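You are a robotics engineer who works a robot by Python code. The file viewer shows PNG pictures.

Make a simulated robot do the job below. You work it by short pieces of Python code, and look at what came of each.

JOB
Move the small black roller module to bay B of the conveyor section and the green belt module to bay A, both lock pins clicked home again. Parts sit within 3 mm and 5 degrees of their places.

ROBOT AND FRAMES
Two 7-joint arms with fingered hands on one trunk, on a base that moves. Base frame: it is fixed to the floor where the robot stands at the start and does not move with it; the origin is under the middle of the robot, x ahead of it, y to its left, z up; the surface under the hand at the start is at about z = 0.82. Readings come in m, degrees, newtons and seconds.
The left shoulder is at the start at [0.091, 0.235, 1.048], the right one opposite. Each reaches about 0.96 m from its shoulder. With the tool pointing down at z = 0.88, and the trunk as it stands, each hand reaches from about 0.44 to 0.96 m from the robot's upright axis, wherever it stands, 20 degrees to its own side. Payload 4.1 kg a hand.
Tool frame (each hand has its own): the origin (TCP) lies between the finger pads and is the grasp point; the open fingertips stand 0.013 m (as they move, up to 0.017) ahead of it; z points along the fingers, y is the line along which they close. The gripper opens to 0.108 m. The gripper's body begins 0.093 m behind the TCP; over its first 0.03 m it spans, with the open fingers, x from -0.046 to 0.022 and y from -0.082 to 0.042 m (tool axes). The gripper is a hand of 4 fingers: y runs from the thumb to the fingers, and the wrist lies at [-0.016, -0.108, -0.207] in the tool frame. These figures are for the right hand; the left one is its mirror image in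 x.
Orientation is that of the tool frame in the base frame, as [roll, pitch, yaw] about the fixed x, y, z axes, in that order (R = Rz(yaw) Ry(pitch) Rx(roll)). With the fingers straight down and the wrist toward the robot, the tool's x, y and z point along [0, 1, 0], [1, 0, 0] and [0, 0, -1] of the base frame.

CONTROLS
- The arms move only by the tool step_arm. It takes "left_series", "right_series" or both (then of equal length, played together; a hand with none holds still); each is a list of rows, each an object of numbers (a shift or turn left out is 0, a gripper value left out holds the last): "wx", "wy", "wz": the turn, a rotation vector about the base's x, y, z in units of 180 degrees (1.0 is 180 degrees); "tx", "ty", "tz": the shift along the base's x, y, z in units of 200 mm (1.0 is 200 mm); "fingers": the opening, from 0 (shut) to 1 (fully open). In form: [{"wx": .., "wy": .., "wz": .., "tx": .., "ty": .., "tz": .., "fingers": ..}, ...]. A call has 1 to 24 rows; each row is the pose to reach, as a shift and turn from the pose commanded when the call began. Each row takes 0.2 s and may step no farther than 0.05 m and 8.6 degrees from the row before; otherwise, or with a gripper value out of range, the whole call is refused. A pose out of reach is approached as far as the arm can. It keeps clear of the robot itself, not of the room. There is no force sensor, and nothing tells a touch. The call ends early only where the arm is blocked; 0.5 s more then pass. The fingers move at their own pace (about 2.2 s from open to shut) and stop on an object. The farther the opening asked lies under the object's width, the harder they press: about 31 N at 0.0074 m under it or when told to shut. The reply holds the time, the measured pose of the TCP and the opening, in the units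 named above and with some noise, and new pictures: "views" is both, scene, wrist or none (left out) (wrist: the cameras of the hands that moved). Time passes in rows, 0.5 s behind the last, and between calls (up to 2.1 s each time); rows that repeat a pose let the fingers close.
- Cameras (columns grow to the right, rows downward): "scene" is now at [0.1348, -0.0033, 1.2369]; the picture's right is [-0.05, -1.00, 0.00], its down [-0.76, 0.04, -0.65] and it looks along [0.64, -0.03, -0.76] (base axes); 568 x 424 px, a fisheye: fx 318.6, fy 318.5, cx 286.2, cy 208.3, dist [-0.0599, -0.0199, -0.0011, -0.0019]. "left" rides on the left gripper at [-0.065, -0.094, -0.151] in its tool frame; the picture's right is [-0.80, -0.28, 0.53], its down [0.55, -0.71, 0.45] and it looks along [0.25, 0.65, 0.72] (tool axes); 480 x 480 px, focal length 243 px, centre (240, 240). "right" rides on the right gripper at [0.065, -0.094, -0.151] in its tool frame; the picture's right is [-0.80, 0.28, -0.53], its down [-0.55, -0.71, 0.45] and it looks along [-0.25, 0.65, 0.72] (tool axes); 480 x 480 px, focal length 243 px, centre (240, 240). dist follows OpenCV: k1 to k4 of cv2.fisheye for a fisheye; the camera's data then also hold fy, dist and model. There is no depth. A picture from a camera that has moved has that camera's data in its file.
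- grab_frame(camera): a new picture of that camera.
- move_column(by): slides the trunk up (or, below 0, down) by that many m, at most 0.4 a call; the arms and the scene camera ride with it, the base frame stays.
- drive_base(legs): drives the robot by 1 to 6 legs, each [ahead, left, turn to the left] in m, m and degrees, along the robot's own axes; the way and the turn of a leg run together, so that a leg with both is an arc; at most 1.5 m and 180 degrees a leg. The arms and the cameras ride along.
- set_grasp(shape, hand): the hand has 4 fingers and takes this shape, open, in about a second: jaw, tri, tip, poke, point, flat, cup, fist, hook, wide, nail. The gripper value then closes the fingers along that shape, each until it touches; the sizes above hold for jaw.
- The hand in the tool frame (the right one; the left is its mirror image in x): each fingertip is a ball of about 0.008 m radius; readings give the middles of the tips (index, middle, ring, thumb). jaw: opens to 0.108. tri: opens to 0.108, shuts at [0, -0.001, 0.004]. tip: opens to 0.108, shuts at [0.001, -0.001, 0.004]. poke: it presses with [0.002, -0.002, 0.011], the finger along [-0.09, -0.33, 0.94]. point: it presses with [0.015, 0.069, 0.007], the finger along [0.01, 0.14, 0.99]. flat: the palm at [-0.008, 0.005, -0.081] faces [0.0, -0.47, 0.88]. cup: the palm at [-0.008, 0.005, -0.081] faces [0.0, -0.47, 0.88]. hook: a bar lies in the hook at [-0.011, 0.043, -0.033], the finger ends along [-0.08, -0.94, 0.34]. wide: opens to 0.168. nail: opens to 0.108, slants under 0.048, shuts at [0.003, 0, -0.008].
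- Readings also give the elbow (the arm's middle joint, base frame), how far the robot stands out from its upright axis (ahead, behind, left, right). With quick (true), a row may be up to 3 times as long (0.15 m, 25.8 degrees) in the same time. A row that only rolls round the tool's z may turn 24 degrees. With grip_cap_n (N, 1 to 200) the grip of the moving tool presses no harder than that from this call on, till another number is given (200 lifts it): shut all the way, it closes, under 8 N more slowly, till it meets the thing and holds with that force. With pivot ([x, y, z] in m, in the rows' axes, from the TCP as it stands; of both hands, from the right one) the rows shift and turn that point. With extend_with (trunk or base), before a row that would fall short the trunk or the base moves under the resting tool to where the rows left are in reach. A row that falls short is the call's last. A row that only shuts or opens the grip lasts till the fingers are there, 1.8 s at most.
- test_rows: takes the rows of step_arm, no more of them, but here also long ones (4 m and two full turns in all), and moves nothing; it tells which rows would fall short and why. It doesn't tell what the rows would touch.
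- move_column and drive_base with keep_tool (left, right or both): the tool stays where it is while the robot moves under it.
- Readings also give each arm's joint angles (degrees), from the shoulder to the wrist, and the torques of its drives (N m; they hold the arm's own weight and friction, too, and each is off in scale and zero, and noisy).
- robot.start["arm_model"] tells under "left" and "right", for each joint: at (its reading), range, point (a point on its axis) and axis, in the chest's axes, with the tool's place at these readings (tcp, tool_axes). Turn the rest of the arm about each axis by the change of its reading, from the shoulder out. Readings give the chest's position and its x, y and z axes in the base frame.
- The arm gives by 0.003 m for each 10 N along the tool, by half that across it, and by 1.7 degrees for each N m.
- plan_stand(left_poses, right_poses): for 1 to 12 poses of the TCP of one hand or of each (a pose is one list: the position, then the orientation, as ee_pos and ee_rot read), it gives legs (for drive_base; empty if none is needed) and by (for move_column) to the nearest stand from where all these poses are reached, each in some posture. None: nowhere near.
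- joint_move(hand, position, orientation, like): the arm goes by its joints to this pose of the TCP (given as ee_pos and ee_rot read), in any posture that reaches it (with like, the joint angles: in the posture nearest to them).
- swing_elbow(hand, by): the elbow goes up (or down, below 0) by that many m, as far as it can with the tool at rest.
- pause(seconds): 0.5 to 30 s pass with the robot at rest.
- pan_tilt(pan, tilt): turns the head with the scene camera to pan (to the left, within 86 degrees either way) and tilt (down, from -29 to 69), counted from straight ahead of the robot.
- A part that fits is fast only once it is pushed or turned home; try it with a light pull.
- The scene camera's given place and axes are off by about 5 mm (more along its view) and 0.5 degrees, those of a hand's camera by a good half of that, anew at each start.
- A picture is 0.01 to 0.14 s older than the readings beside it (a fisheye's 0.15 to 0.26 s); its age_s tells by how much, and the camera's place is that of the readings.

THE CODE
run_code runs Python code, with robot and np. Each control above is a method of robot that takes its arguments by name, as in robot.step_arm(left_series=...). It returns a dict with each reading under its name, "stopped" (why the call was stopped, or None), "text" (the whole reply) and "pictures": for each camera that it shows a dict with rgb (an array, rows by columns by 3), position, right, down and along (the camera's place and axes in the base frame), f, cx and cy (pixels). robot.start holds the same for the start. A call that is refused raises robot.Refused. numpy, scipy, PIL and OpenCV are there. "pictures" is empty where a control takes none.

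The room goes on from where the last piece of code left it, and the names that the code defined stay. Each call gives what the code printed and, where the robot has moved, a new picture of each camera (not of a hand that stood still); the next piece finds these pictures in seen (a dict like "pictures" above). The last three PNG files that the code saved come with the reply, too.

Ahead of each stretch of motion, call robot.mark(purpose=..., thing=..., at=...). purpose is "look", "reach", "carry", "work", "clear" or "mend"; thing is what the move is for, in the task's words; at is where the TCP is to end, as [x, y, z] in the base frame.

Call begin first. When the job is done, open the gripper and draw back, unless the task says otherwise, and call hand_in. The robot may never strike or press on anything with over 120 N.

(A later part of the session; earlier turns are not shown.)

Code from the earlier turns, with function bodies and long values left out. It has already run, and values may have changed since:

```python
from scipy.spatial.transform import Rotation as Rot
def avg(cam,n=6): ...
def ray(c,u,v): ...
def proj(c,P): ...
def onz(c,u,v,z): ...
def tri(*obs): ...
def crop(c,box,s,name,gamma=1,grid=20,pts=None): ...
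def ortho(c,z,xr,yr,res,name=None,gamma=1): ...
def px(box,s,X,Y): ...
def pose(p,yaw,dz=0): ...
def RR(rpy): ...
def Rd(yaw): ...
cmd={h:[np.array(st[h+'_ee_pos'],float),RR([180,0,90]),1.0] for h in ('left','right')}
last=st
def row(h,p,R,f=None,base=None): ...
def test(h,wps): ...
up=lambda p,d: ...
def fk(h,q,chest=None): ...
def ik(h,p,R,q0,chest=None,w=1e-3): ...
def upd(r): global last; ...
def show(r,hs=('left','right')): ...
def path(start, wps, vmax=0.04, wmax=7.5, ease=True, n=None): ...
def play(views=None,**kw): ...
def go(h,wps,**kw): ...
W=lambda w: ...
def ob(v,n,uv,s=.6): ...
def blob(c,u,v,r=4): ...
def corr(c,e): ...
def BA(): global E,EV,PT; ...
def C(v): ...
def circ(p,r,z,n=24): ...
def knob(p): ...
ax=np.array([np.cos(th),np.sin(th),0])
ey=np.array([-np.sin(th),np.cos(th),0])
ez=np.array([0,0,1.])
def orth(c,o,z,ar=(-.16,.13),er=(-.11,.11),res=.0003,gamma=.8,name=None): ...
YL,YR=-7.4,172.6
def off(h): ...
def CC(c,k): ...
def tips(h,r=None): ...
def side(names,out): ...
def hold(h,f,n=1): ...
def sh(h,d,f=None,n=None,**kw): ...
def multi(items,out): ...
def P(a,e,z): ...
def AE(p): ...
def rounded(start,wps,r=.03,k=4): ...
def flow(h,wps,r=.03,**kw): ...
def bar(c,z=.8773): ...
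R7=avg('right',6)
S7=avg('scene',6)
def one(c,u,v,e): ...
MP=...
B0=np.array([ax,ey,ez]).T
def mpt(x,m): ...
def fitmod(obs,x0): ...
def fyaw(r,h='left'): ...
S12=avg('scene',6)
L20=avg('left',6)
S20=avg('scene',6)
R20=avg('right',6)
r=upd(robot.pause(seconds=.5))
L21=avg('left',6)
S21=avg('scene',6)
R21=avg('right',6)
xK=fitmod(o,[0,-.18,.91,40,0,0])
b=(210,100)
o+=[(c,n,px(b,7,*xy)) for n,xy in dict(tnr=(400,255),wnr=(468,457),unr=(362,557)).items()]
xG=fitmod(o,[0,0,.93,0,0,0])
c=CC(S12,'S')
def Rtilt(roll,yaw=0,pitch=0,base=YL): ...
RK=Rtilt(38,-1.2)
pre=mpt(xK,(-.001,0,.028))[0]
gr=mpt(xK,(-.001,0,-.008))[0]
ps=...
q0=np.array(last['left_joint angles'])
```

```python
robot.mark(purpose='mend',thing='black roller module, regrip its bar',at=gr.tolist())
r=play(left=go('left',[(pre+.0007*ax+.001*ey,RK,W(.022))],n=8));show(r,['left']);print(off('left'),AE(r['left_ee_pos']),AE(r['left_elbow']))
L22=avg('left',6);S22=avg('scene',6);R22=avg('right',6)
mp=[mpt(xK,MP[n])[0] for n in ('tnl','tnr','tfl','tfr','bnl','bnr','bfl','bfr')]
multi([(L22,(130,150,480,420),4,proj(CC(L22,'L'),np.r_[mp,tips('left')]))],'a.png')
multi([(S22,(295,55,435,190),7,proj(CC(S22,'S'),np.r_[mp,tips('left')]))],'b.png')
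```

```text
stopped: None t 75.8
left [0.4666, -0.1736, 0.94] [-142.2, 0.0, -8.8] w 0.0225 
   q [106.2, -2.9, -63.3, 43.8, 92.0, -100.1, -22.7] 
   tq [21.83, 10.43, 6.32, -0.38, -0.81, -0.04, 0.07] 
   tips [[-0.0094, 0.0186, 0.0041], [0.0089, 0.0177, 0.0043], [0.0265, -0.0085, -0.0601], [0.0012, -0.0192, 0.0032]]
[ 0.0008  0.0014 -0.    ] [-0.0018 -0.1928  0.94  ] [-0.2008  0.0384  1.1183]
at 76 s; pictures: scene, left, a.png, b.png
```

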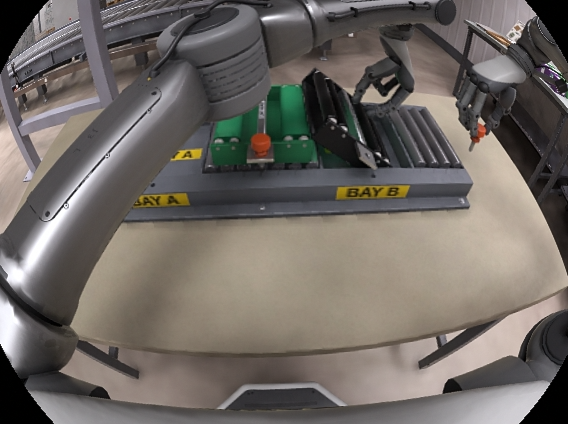

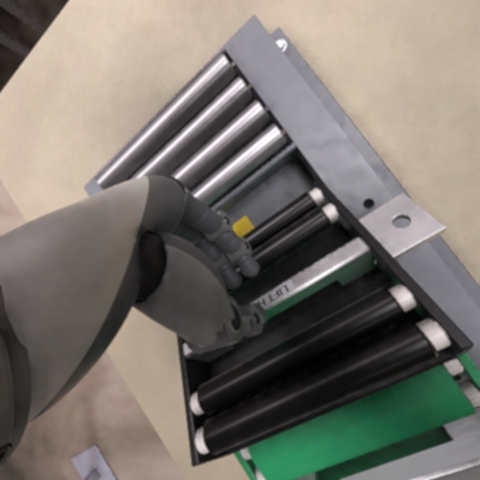

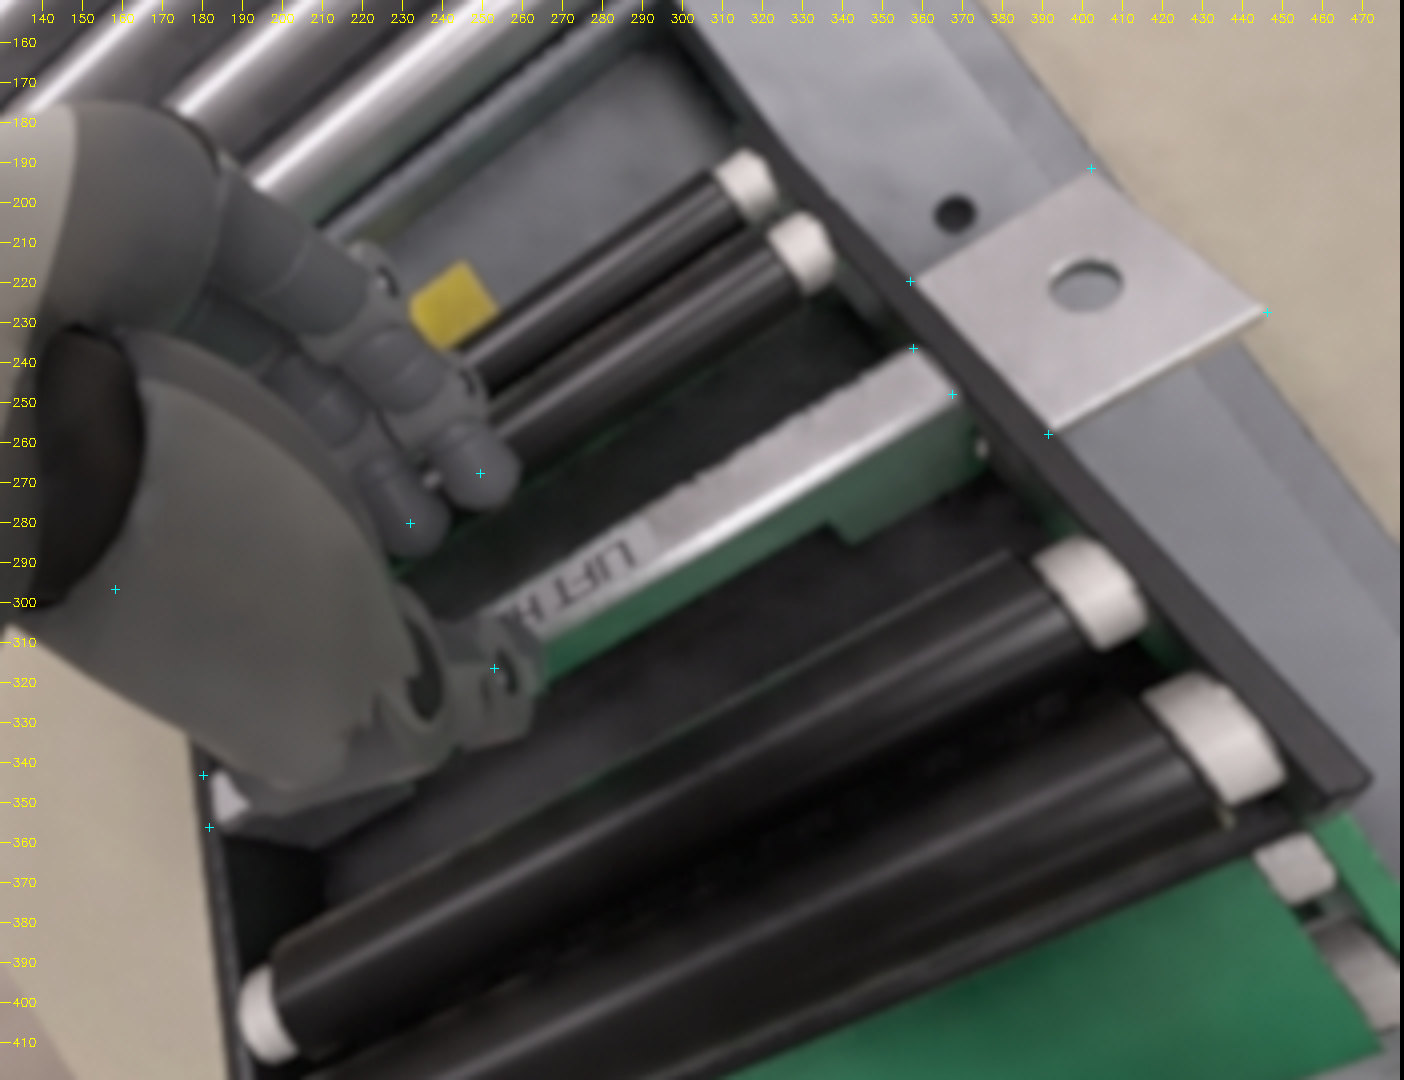

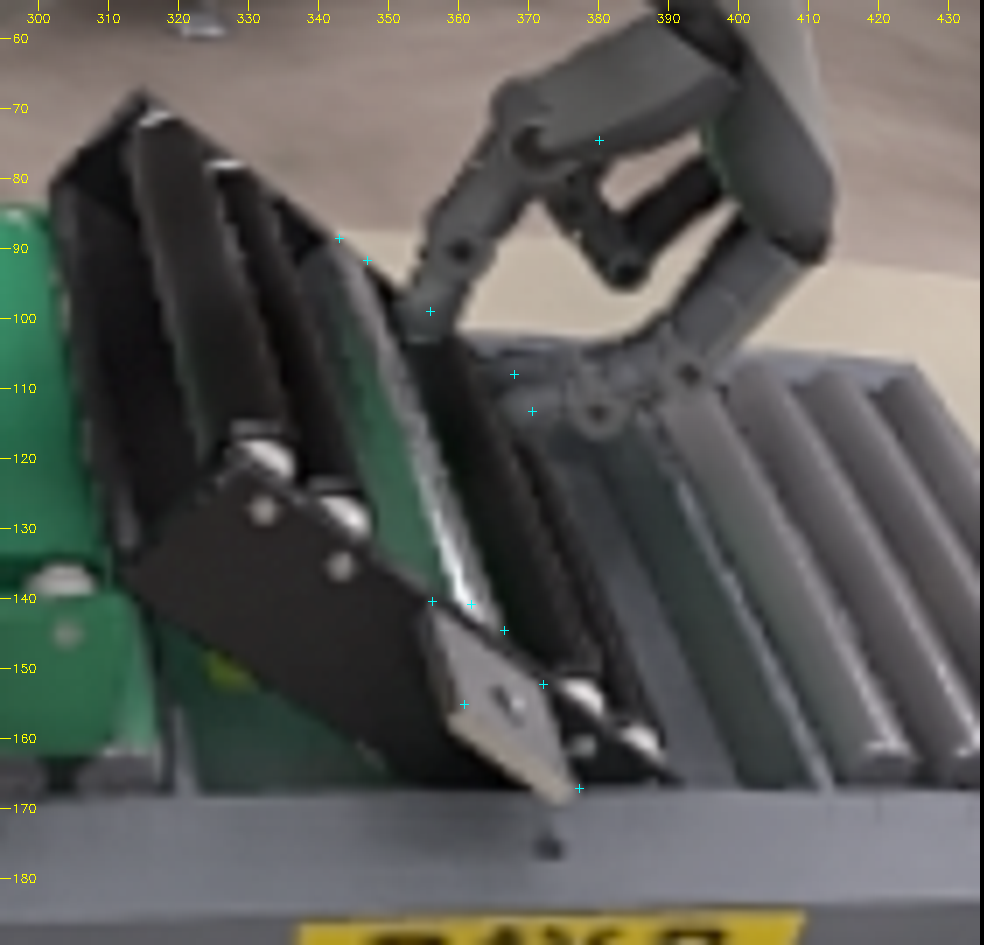

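```python
RK2=Rtilt(35,-1.2)
o_=.0007*ax+.001*ey
t=go('left',[(mpt(xK,(-.001,0,.008))[0]+o_,RK2,W(.021)),(mpt(xK,(-.001,0,.000))[0]+o_,RK2,W(.017)),(mpt(xK,(-.001,0,-.004))[0]+o_,RK2,W(.015))],n=7)
r=play(left=t);show(r,['left']);print(off('left'),AE(r['left_ee_pos']))
r=play(left=hold('left',0.,2));show(r,['left']);print(off('left'),AE(r['left_ee_pos']))
L23=avg('left',6);S23=avg('scene',6);R23=avg('right',6)
multi([(L23,(130,150,480,420),4,proj(CC(L23,'L'),np.r_[mp,tips('left')]))],'a.png')
multi([(S23,(295,55,435,190),7,proj(CC(S23,'S'),np.r_[mp,tips('left')]))],'b.png')
```

```text
stopped: None t 77.6
left [0.4699, -0.1532, 0.9165] [-144.8, 0.0, -8.6] w 0.017 
   q [101.5, 4.7, -66.6, 58.1, 94.4, -95.0, -16.9] 
   tq [22.67, 7.14, 8.1, -0.62, -0.43, -0.04, 0.05] 
   tips [[-0.0091, 0.0122, 0.0027], [0.01, 0.0139, 0.0026], [0.0274, -0.0078, -0.0651], [-0.0009, -0.0115, 0.0027]]
[ 0.0004  0.0005 -0.0017] [-0.0011 -0.1722  0.9165]
stopped: None t 78.5
left [0.4703, -0.1533, 0.9166] [-144.9, 0.0, -8.4] w 0.0127 
   q [101.5, 4.7, -66.7, 58.0, 94.3, -95.0, -16.8] 
   tq [21.72, 7.99, 7.2, 0.1, -0.11, -0.24, 0.15] 
   tips [[-0.0091, 0.0122, 0.0027], [0.0055, 0.0134, 0.0031], [0.0269, -0.0054, -0.0703], [-0.0012, -0.0117, 0.0019]]
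[-0.      0.0006 -0.0018] [-0.0007 -0.1722  0.9166]
at 78 s; pictures: scene, left, a.png, b.png
```

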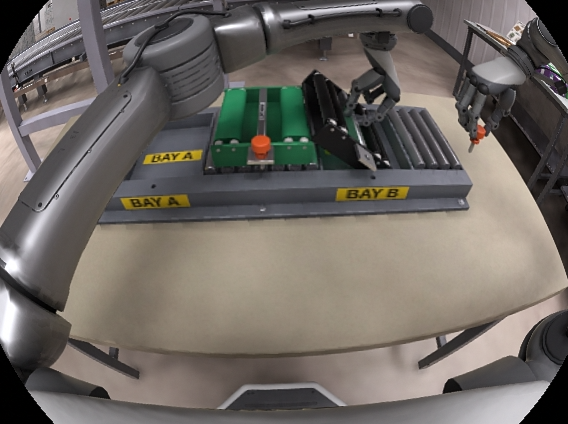

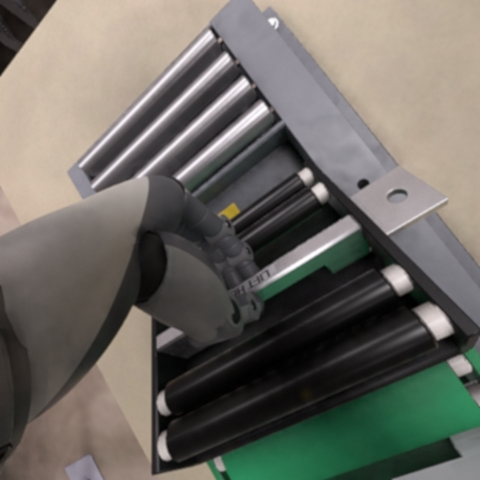

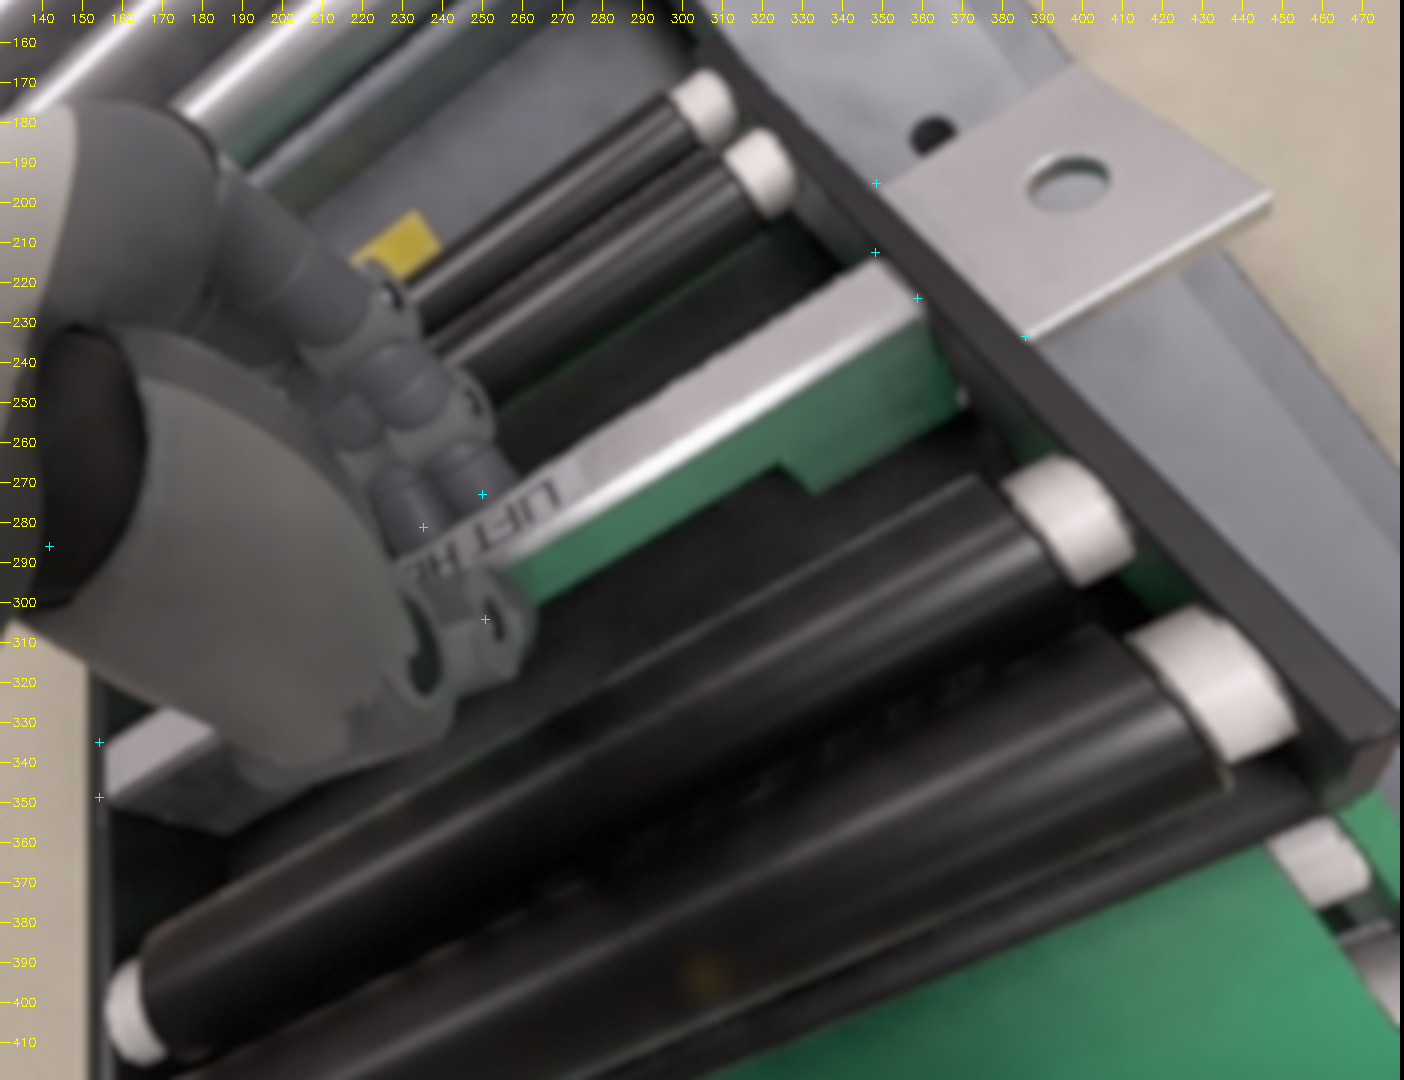

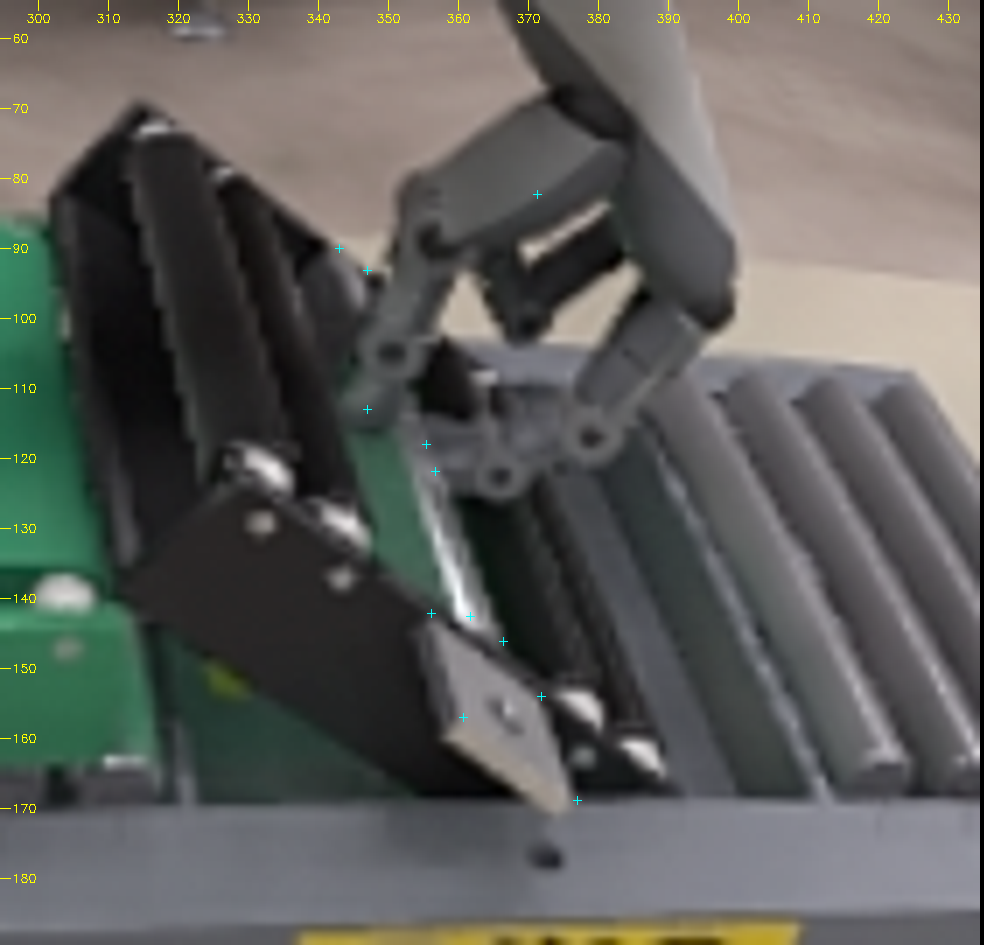

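```python
def Rm(x): return Rot.from_matrix(B0@Rot.from_euler('xyz',x[3:],degrees=True).as_matrix())
def grasp(h,x,r=None):
    r=r or last
    return Rm(x).inv().apply(np.array(r[h+'_ee_pos'])-P(*x[:3])),Rm(x).inv()*cmd[h][1]
def tcp_for(x,g): return P(*x[:3])+Rm(x).apply(g[0]),Rm(x)*g[1]
def fromBR(e,z,th,a=0,yaw=0):
    t=np.radians(th);return np.array([a,e+.08*np.cos(t)-.045*np.sin(t),z+.08*np.sin(t)+.045*np.cos(t),th,0,yaw])
gg=grasp('left',xK);print(gg[0])
ws=[fromBR(-.214,.841,38,-.0004,-1),fromBR(-.228,.845,35,0,-.6),fromBR(-.246,.851,28,0,-.2),fromBR(-.262,.856,14,0,0)]
o_=.0004*ax+.001*ey+.0005*ez
wp=[(tcp_for(x,gg)[0]+o_,tcp_for(x,gg)[1],0.) for x in ws]
print([AE(w[0]) for w in wp]);print(test('left',[w[:2] for w in wp]))
robot.mark(purpose='mend',thing='black roller module, lay it level in bay B',at=P(0,-.19,.876).tolist())
r=play(left=go('left',wp,vmax=.01,wmax=5,n=12));show(r,['left']);print(off('left'),AE(r['left_ee_pos']))
L24=avg('left',6);S24=avg('scene',6);R24=avg('right',6)
multi([(L24,(290,130,480,370),4),(L24,(130,300,230,480),5)],'a.png')
multi([(S24,(295,65,435,190),9)],'b.png')
multi([(R24,(210,140,320,260),8)],'c.png')
```

```text
[-0.0002  0.0015 -0.0028]
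[array([-0.0001, -0.1748,  0.9249]), array([ 0.0002, -0.1844,  0.9268]), array([ 0.0002, -0.1929,  0.927 ]), array([ 0.0002, -0.1922,  0.9171])]
every row is in reach
left fingertips at the last pose, as now bent (base frame): [[0.457, -0.185, 0.913], [0.472, -0.187, 0.913], [0.493, -0.186, 0.989], [0.468, -0.163, 0.919]]
stopped: None t 82.1
left [0.4669, -0.1729, 0.9201] [-168.9, -0.2, -7.4] w 0.0118 
   q [92.8, 15.6, -59.2, 76.0, 93.5, -77.8, -11.3] 
   tq [29.18, 7.63, 14.48, 0.55, -1.23, 0.99, 0.06] 
   tips [[-0.0074, 0.0133, 0.0041], [0.0118, 0.0131, 0.0042], [0.0269, -0.0054, -0.0703], [-0.0012, -0.0117, 0.0019]]
[ 0.0017 -0.0003 -0.003 ] [-0.0015 -0.1921  0.9201]
at 82 s; pictures: scene, left, a.png, b.png, c.png
```

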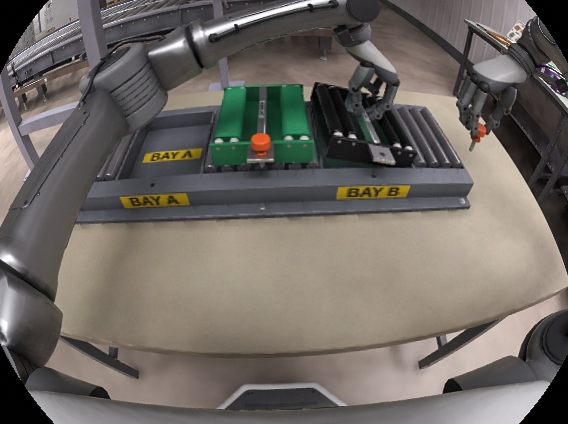

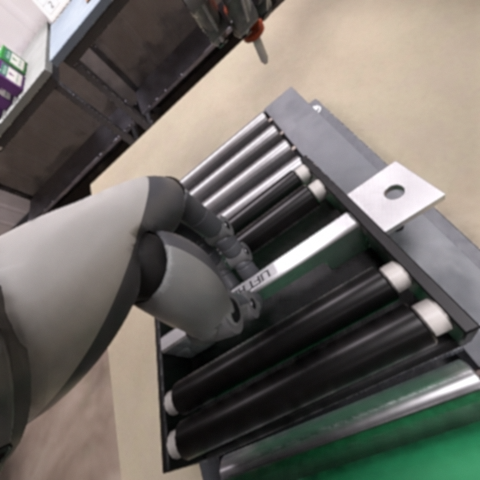

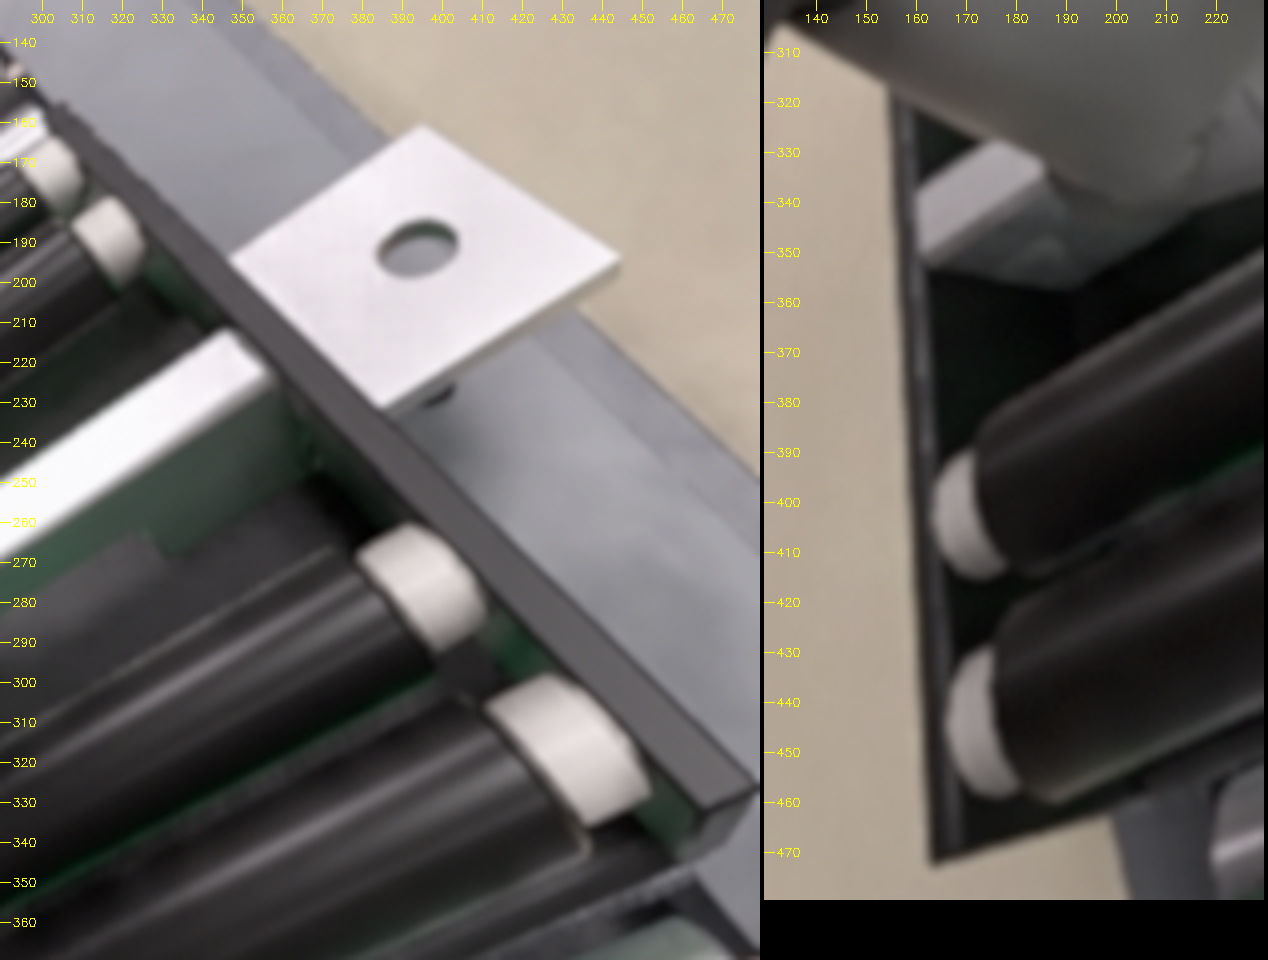

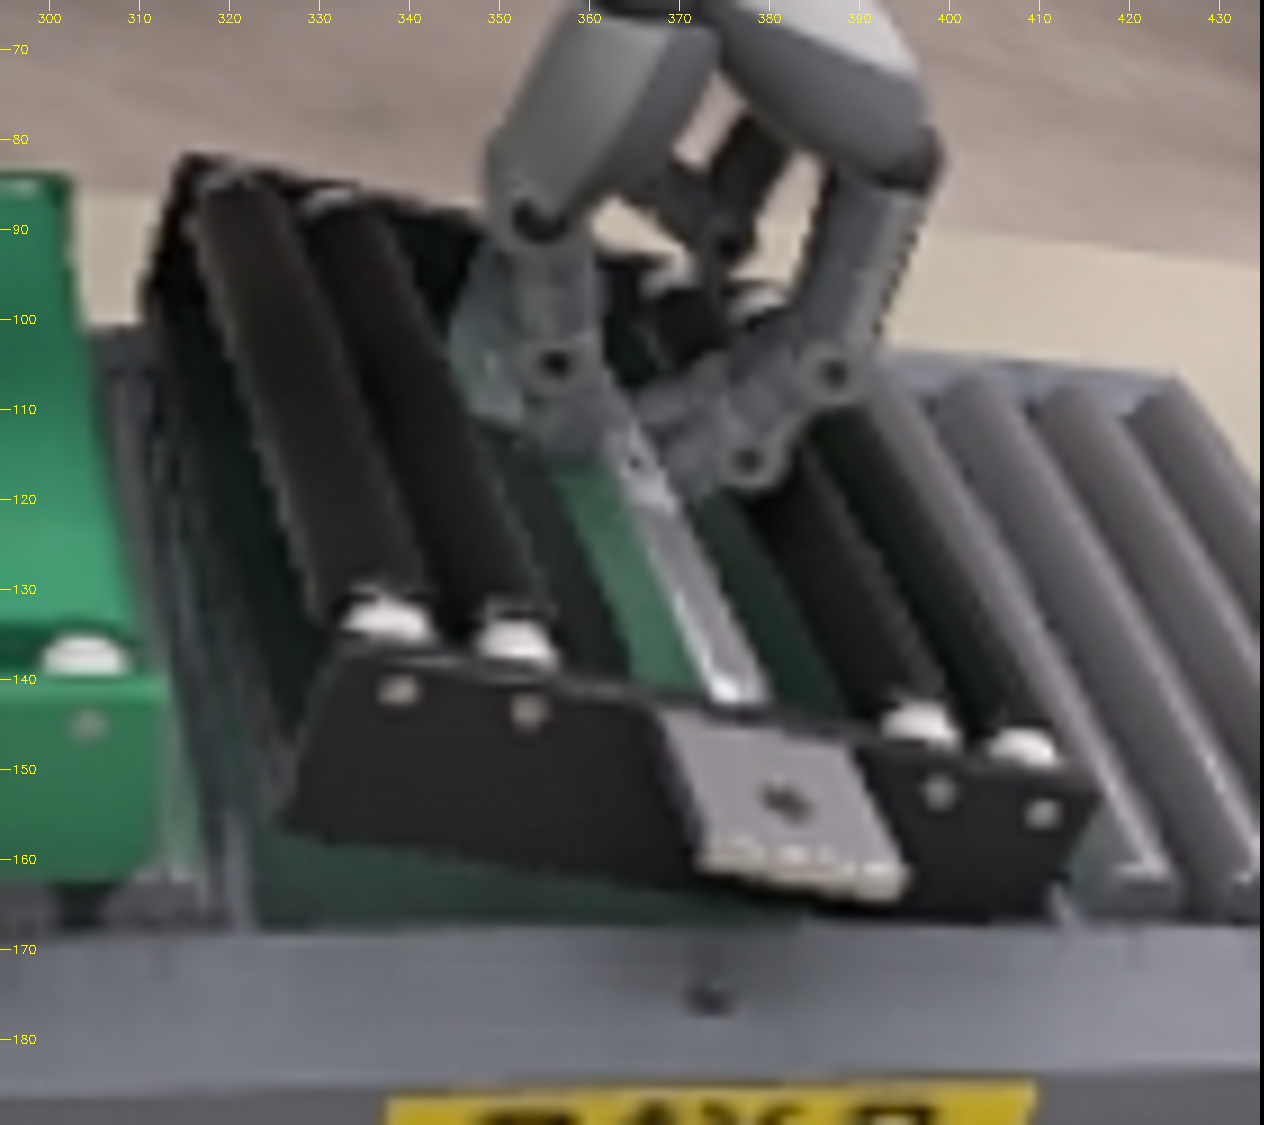

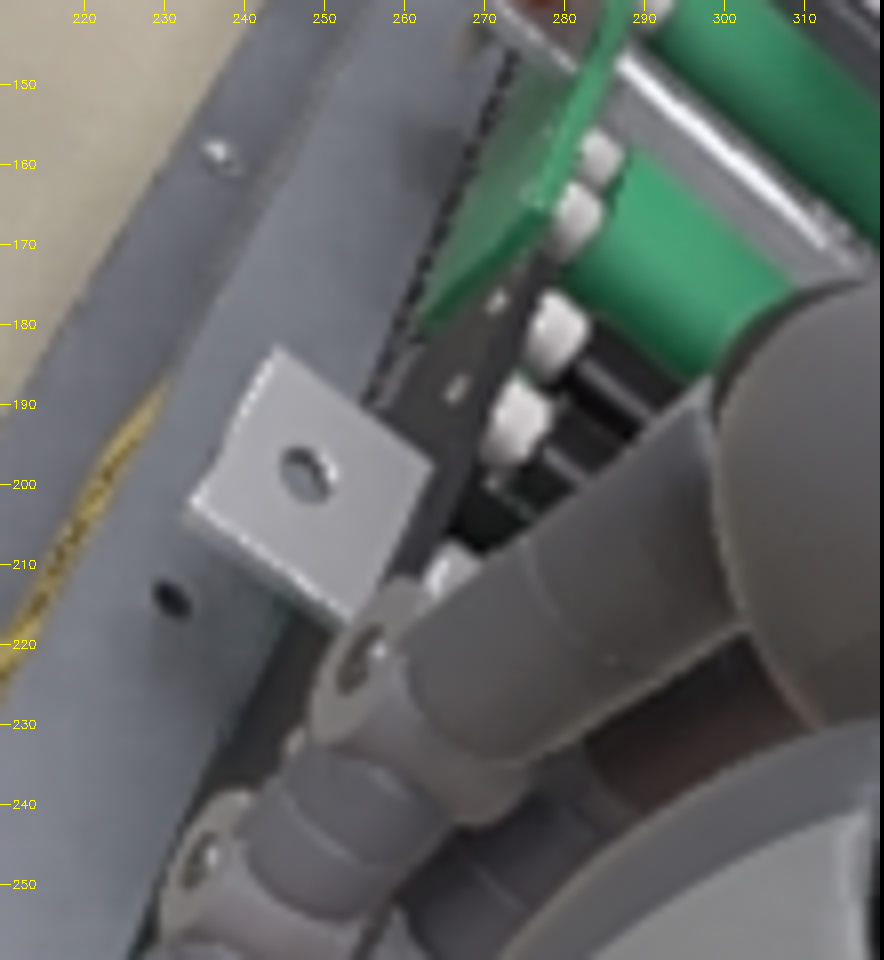

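```python
c=CC(L24,'L');b=(290,130)
oL_=[(c,n,px(b,4,*xy)) for n,xy in dict(tnr=(421,122),tnl=(622,257),tfl=(382,409),tfr=(229,260),h=(418,248),bnr=(229,327),bnl=(272,372),wnli=(702,808),wnl=(757,786)).items()]
oL_+=[(c,'bfl',px((130,300),5,922-764,258)),(c,'wfl',px((130,300),5,929-764,866))]
c=CC(S24,'S');b=(295,65)
oS_=[(c,n,px(b,9,*xy)) for n,xy in dict(tnl=(697,850),tnr=(910,872),h=(785,802),wnl=(338,655),wnr=(1102,785),wfl=(182,153),unl=(282,826)).items()]
c=CC(R24,'R');b=(210,140)
oR_=[(c,n,px(b,8,*xy)) for n,xy in dict(tnl=(277,345),tnr=(188,500),tfl=(434,465),h=(309,474)).items()]
for o in (oL_+oR_,oS_,oL_+oS_+oR_):
    x=fitmod(o,[0,-.19,.92,14,0,0])
    print([ (n,AE(mpt(x,MP[n])[0])) for n in ('unl','unr','ufl','ufr')])
xK2=x
# pocket rim as seen by the left camera (L22) and scene
c=CC(L22,'L')
for xy in ((345,235),(620,55),(672,20),(330,222),(610,35),(955,214),(700,40),(770,130)): print(xy,AE(onz(c,*px((130,150),4,*xy),.8705)))
```

```text
pose a,e,z,roll,pitch,yaw [ 0.0004 -0.1944  0.92   11.3069  1.6629  1.4264] 
 res [('tnr', [0.8, -0.7]), ('tnl', [1.6, -0.1]), ('tfl', [-0.2, 0.6]), ('tfr', [-0.6, -0.3]), ('h', [0.2, -0.1]), ('bnr', [0.1, 0.6]), ('bnl', [0.2, 1.0]), ('wnli', [-0.3, -0.0]), ('wnl', [0.1, -1.1]), ('bfl', [-0.3, 2.1]), ('wfl', [-0.2, -0.6]), ('tnl', [0.1, 0.4]), ('tnr', [0.8, 0.9]), ('tfl', [0.2, 0.6]), ('h', [0.1, 0.6])]
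[('unl', array([-0.1025, -0.1097,  0.8944])), ('unr', array([-0.0995, -0.2665,  0.8631])), ('ufl', array([ 0.0973, -0.1047,  0.8886])), ('ufr', array([ 0.1003, -0.2616,  0.8573]))]
pose a,e,z,roll,pitch,yaw [-0.001  -0.1926  0.9211 10.8394  0.7192  0.8931] 
 res [('tnl', [1.0, -1.0]), ('tnr', [-0.8, 0.1]), ('h', [-0.4, -0.4]), ('wnl', [0.5, 0.1]), ('wnr', [0.2, 0.2]), ('wfl', [0.2, -0.3]), ('unl', [-0.6, 2.1])]
[('unl', array([-0.1027, -0.1071,  0.8932])), ('unr', array([-0.1006, -0.2643,  0.8631])), ('ufl', array([ 0.0973, -0.104 ,  0.8907])), ('ufr', array([ 0.0993, -0.2612,  0.8606]))]
pose a,e,z,roll,pitch,yaw [ 0.0004 -0.1944  0.9198 11.4508  1.5446  1.4048] 
 res [('tnr', [1.0, -0.2]), ('tnl', [1.7, 0.2]), ('tfl', [-0.1, 0.9]), ('tfr', [-0.4, -0.0]), ('h', [0.3, 0.3]), ('bnr', [0.3, 0.9]), ('bnl', [0.4, 1.2]), ('wnli', [-0.2, -0.0]), ('wnl', [0.2, -1.1]), ('bfl', [-0.2, 2.1]), ('wfl', [-0.4, -0.6]), ('tnl', [2.7, -1.9]), ('tnr', [0.7, -0.7]), ('h', [1.0, -1.1]), ('wnl', [2.3, -0.7]), ('wnr', [0.9, -0.1]), ('wfl', [0.6, 0.3]), ('unl', [0.8, 1.5]), ('tnl', [-0.0, 0.5]), ('tnr', [0.6, 1.0]), ('tfl', [0.0, 0.6]), ('h', [-0.1, 0.8])]
[('unl', array([-0.1025, -0.1095,  0.8942])), ('unr', array([-0.0995, -0.2663,  0.8625])), ('ufl', array([ 0.0974, -0.1046,  0.8889])), ('ufr', array([ 0.1004, -0.2614,  0.8571]))]
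(345, 235) [-0.0019 -0.274   0.8705]
(620, 55) [-0.0843 -0.2667  0.8705]
(672, 20) [-0.0985 -0.2656  0.8705]
(330, 222) [-0.0006 -0.2792  0.8705]
(610, 35) [-0.0852 -0.2721  0.8705]
(955, 214) [-0.1222 -0.1906  0.8705]
(700, 40) [-0.1008 -0.2577  0.8705]
(770, 130) [-0.1014 -0.2306  0.8705]
at 82 s; pictures: none, as the robot has not moved
```

```python
xK2=np.array([-.0001,-.194,.9202,11.2,1.2,1.2])
gg=grasp('left',xK2);print(gg[0])
ws=[fromBR(-.2695,.859,6),fromBR(-.2712,.857,1),fromBR(-.2708,.848,0)]
o_=.0006*ax+.0003*ey-.001*ez
wp=[(tcp_for(x,gg)[0]+o_,tcp_for(x,gg)[1],0.) for x in ws]
print([(AE(w[0]),w[1].as_euler('xyz',degrees=True)) for w in wp])
r=play(left=go('left',wp,vmax=.01,wmax=5,n=8));show(r,['left']);print(off('left'),AE(r['left_ee_pos']))
L25=avg('left',6);S25=avg('scene',6);R25=avg('right',6)
multi([(L25,(130,130,480,480),3)],'a.png')
multi([(S25,(295,65,435,190),9)],'b.png')
```

```text
[-0.0014  0.0019 -0.0005]
[(array([-0.0008, -0.1924,  0.9108]), array([-174.2431,   -1.5669,   -8.344 ])), (array([-0.0008, -0.1898,  0.9019]), array([-179.2445,   -1.6432,   -8.2039])), (array([-0.0008, -0.1886,  0.8915]), array([179.7552,  -1.657 ,  -8.1751]))]
stopped: None t 84.2
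left [0.4676, -0.1715, 0.8937] [-179.9, -1.5, -8.2] w 0.0113 
   q [84.5, 19.9, -57.0, 85.3, 89.5, -68.4, -11.8] 
   tq [26.15, 8.07, 13.75, 2.47, -0.53, 0.5, 0.12] 
   tips [[-0.0089, 0.0137, 0.004], [0.0066, 0.015, 0.004], [0.0269, -0.0054, -0.0703], [-0.0013, -0.0095, 0.0011]]
[ 0.0005  0.0019 -0.0022] [-0.001  -0.1906  0.8937]
at 84 s; pictures: scene, left, a.png, b.png
```

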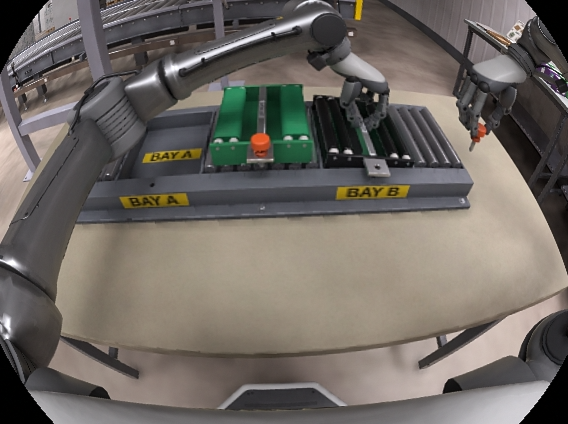

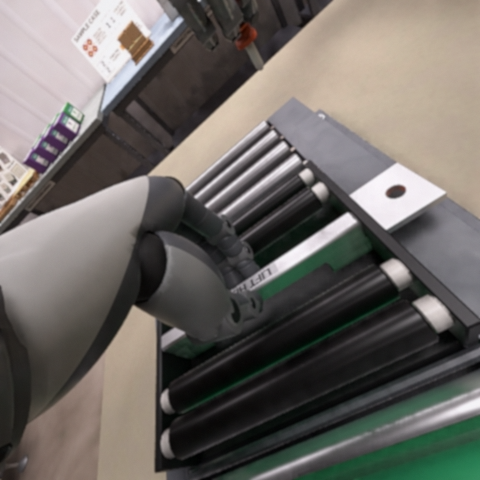

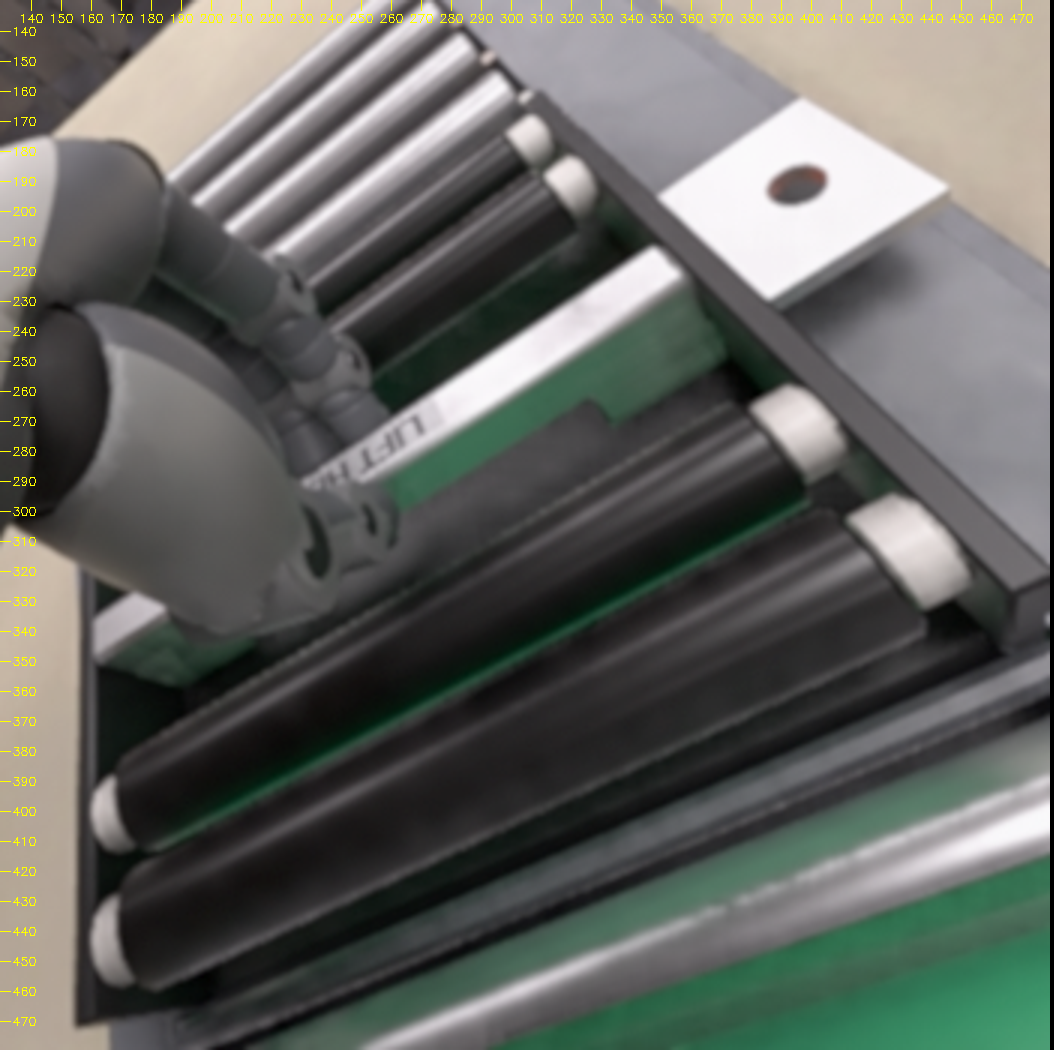

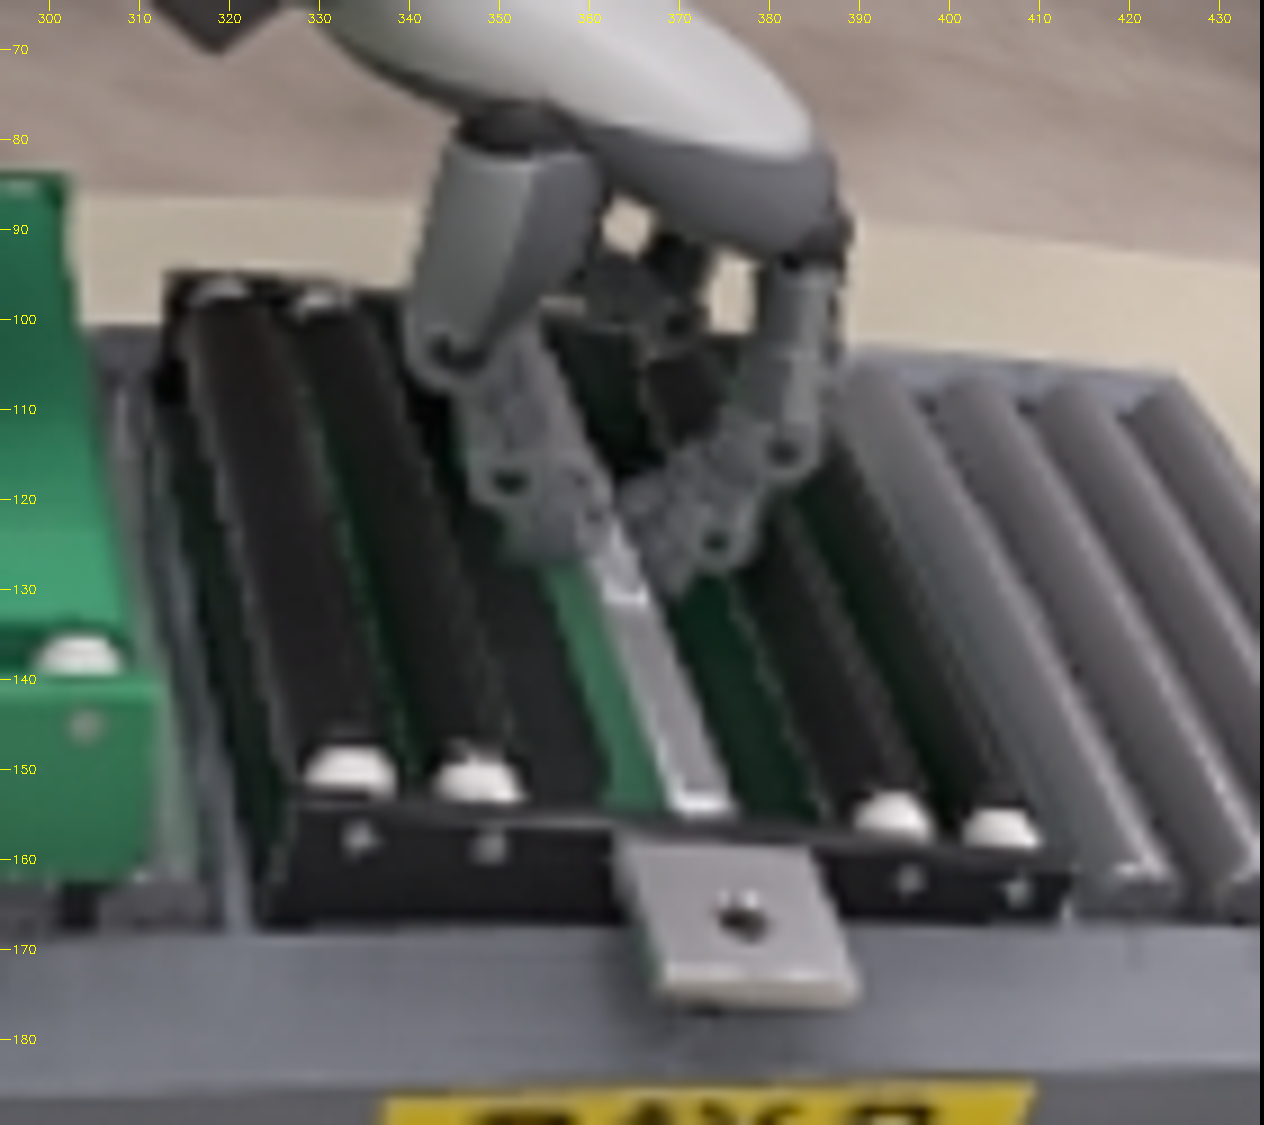

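```python
Rn=Rot.from_rotvec(ax*np.radians(-1.5))*cmd['left'][1]
r=play(left=go('left',[(P(-.0008,-.1878,.8725),Rn,0.)],n=5));show(r,['left']);print(off('left'),AE(r['left_ee_pos']))
L26=avg('left',6);S26=avg('scene',6);R26=avg('right',6)
ref=[PT[n] for n in ('tBnl','tBnr','tBfl','tBfr','hB')]
multi([(L26,(330,140,470,260),6,proj(CC(L26,'L'),ref)),(R26,(210,185,265,245),10,proj(CC(R26,'R'),ref)),],'a.png')
multi([(S7,(300,90,425,190),6),(S26,(300,90,425,190),6,proj(CC(S26,'S'),ref))],'b.png')
multi([(R7,(210,185,265,245),10),(R26,(210,185,265,245),10)],'c.png')
```

```text
stopped: None t 85.7
left [0.4667, -0.1693, 0.8791] [178.6, -1.6, -8.1] w 0.0124 
   q [82.2, 20.1, -57.2, 86.4, 88.2, -66.5, -12.1] 
   tq [24.48, 4.85, 10.92, 0.87, -0.73, 0.76, 0.08] 
   tips [[-0.008, 0.0135, 0.0025], [0.0112, 0.0125, 0.0026], [0.0269, -0.0054, -0.0703], [-0.0011, -0.0114, 0.0022]]
[ 0.0015  0.0006 -0.0066] [-0.0022 -0.1886  0.8791]
at 86 s; pictures: scene, left, a.png, b.png, c.png
```

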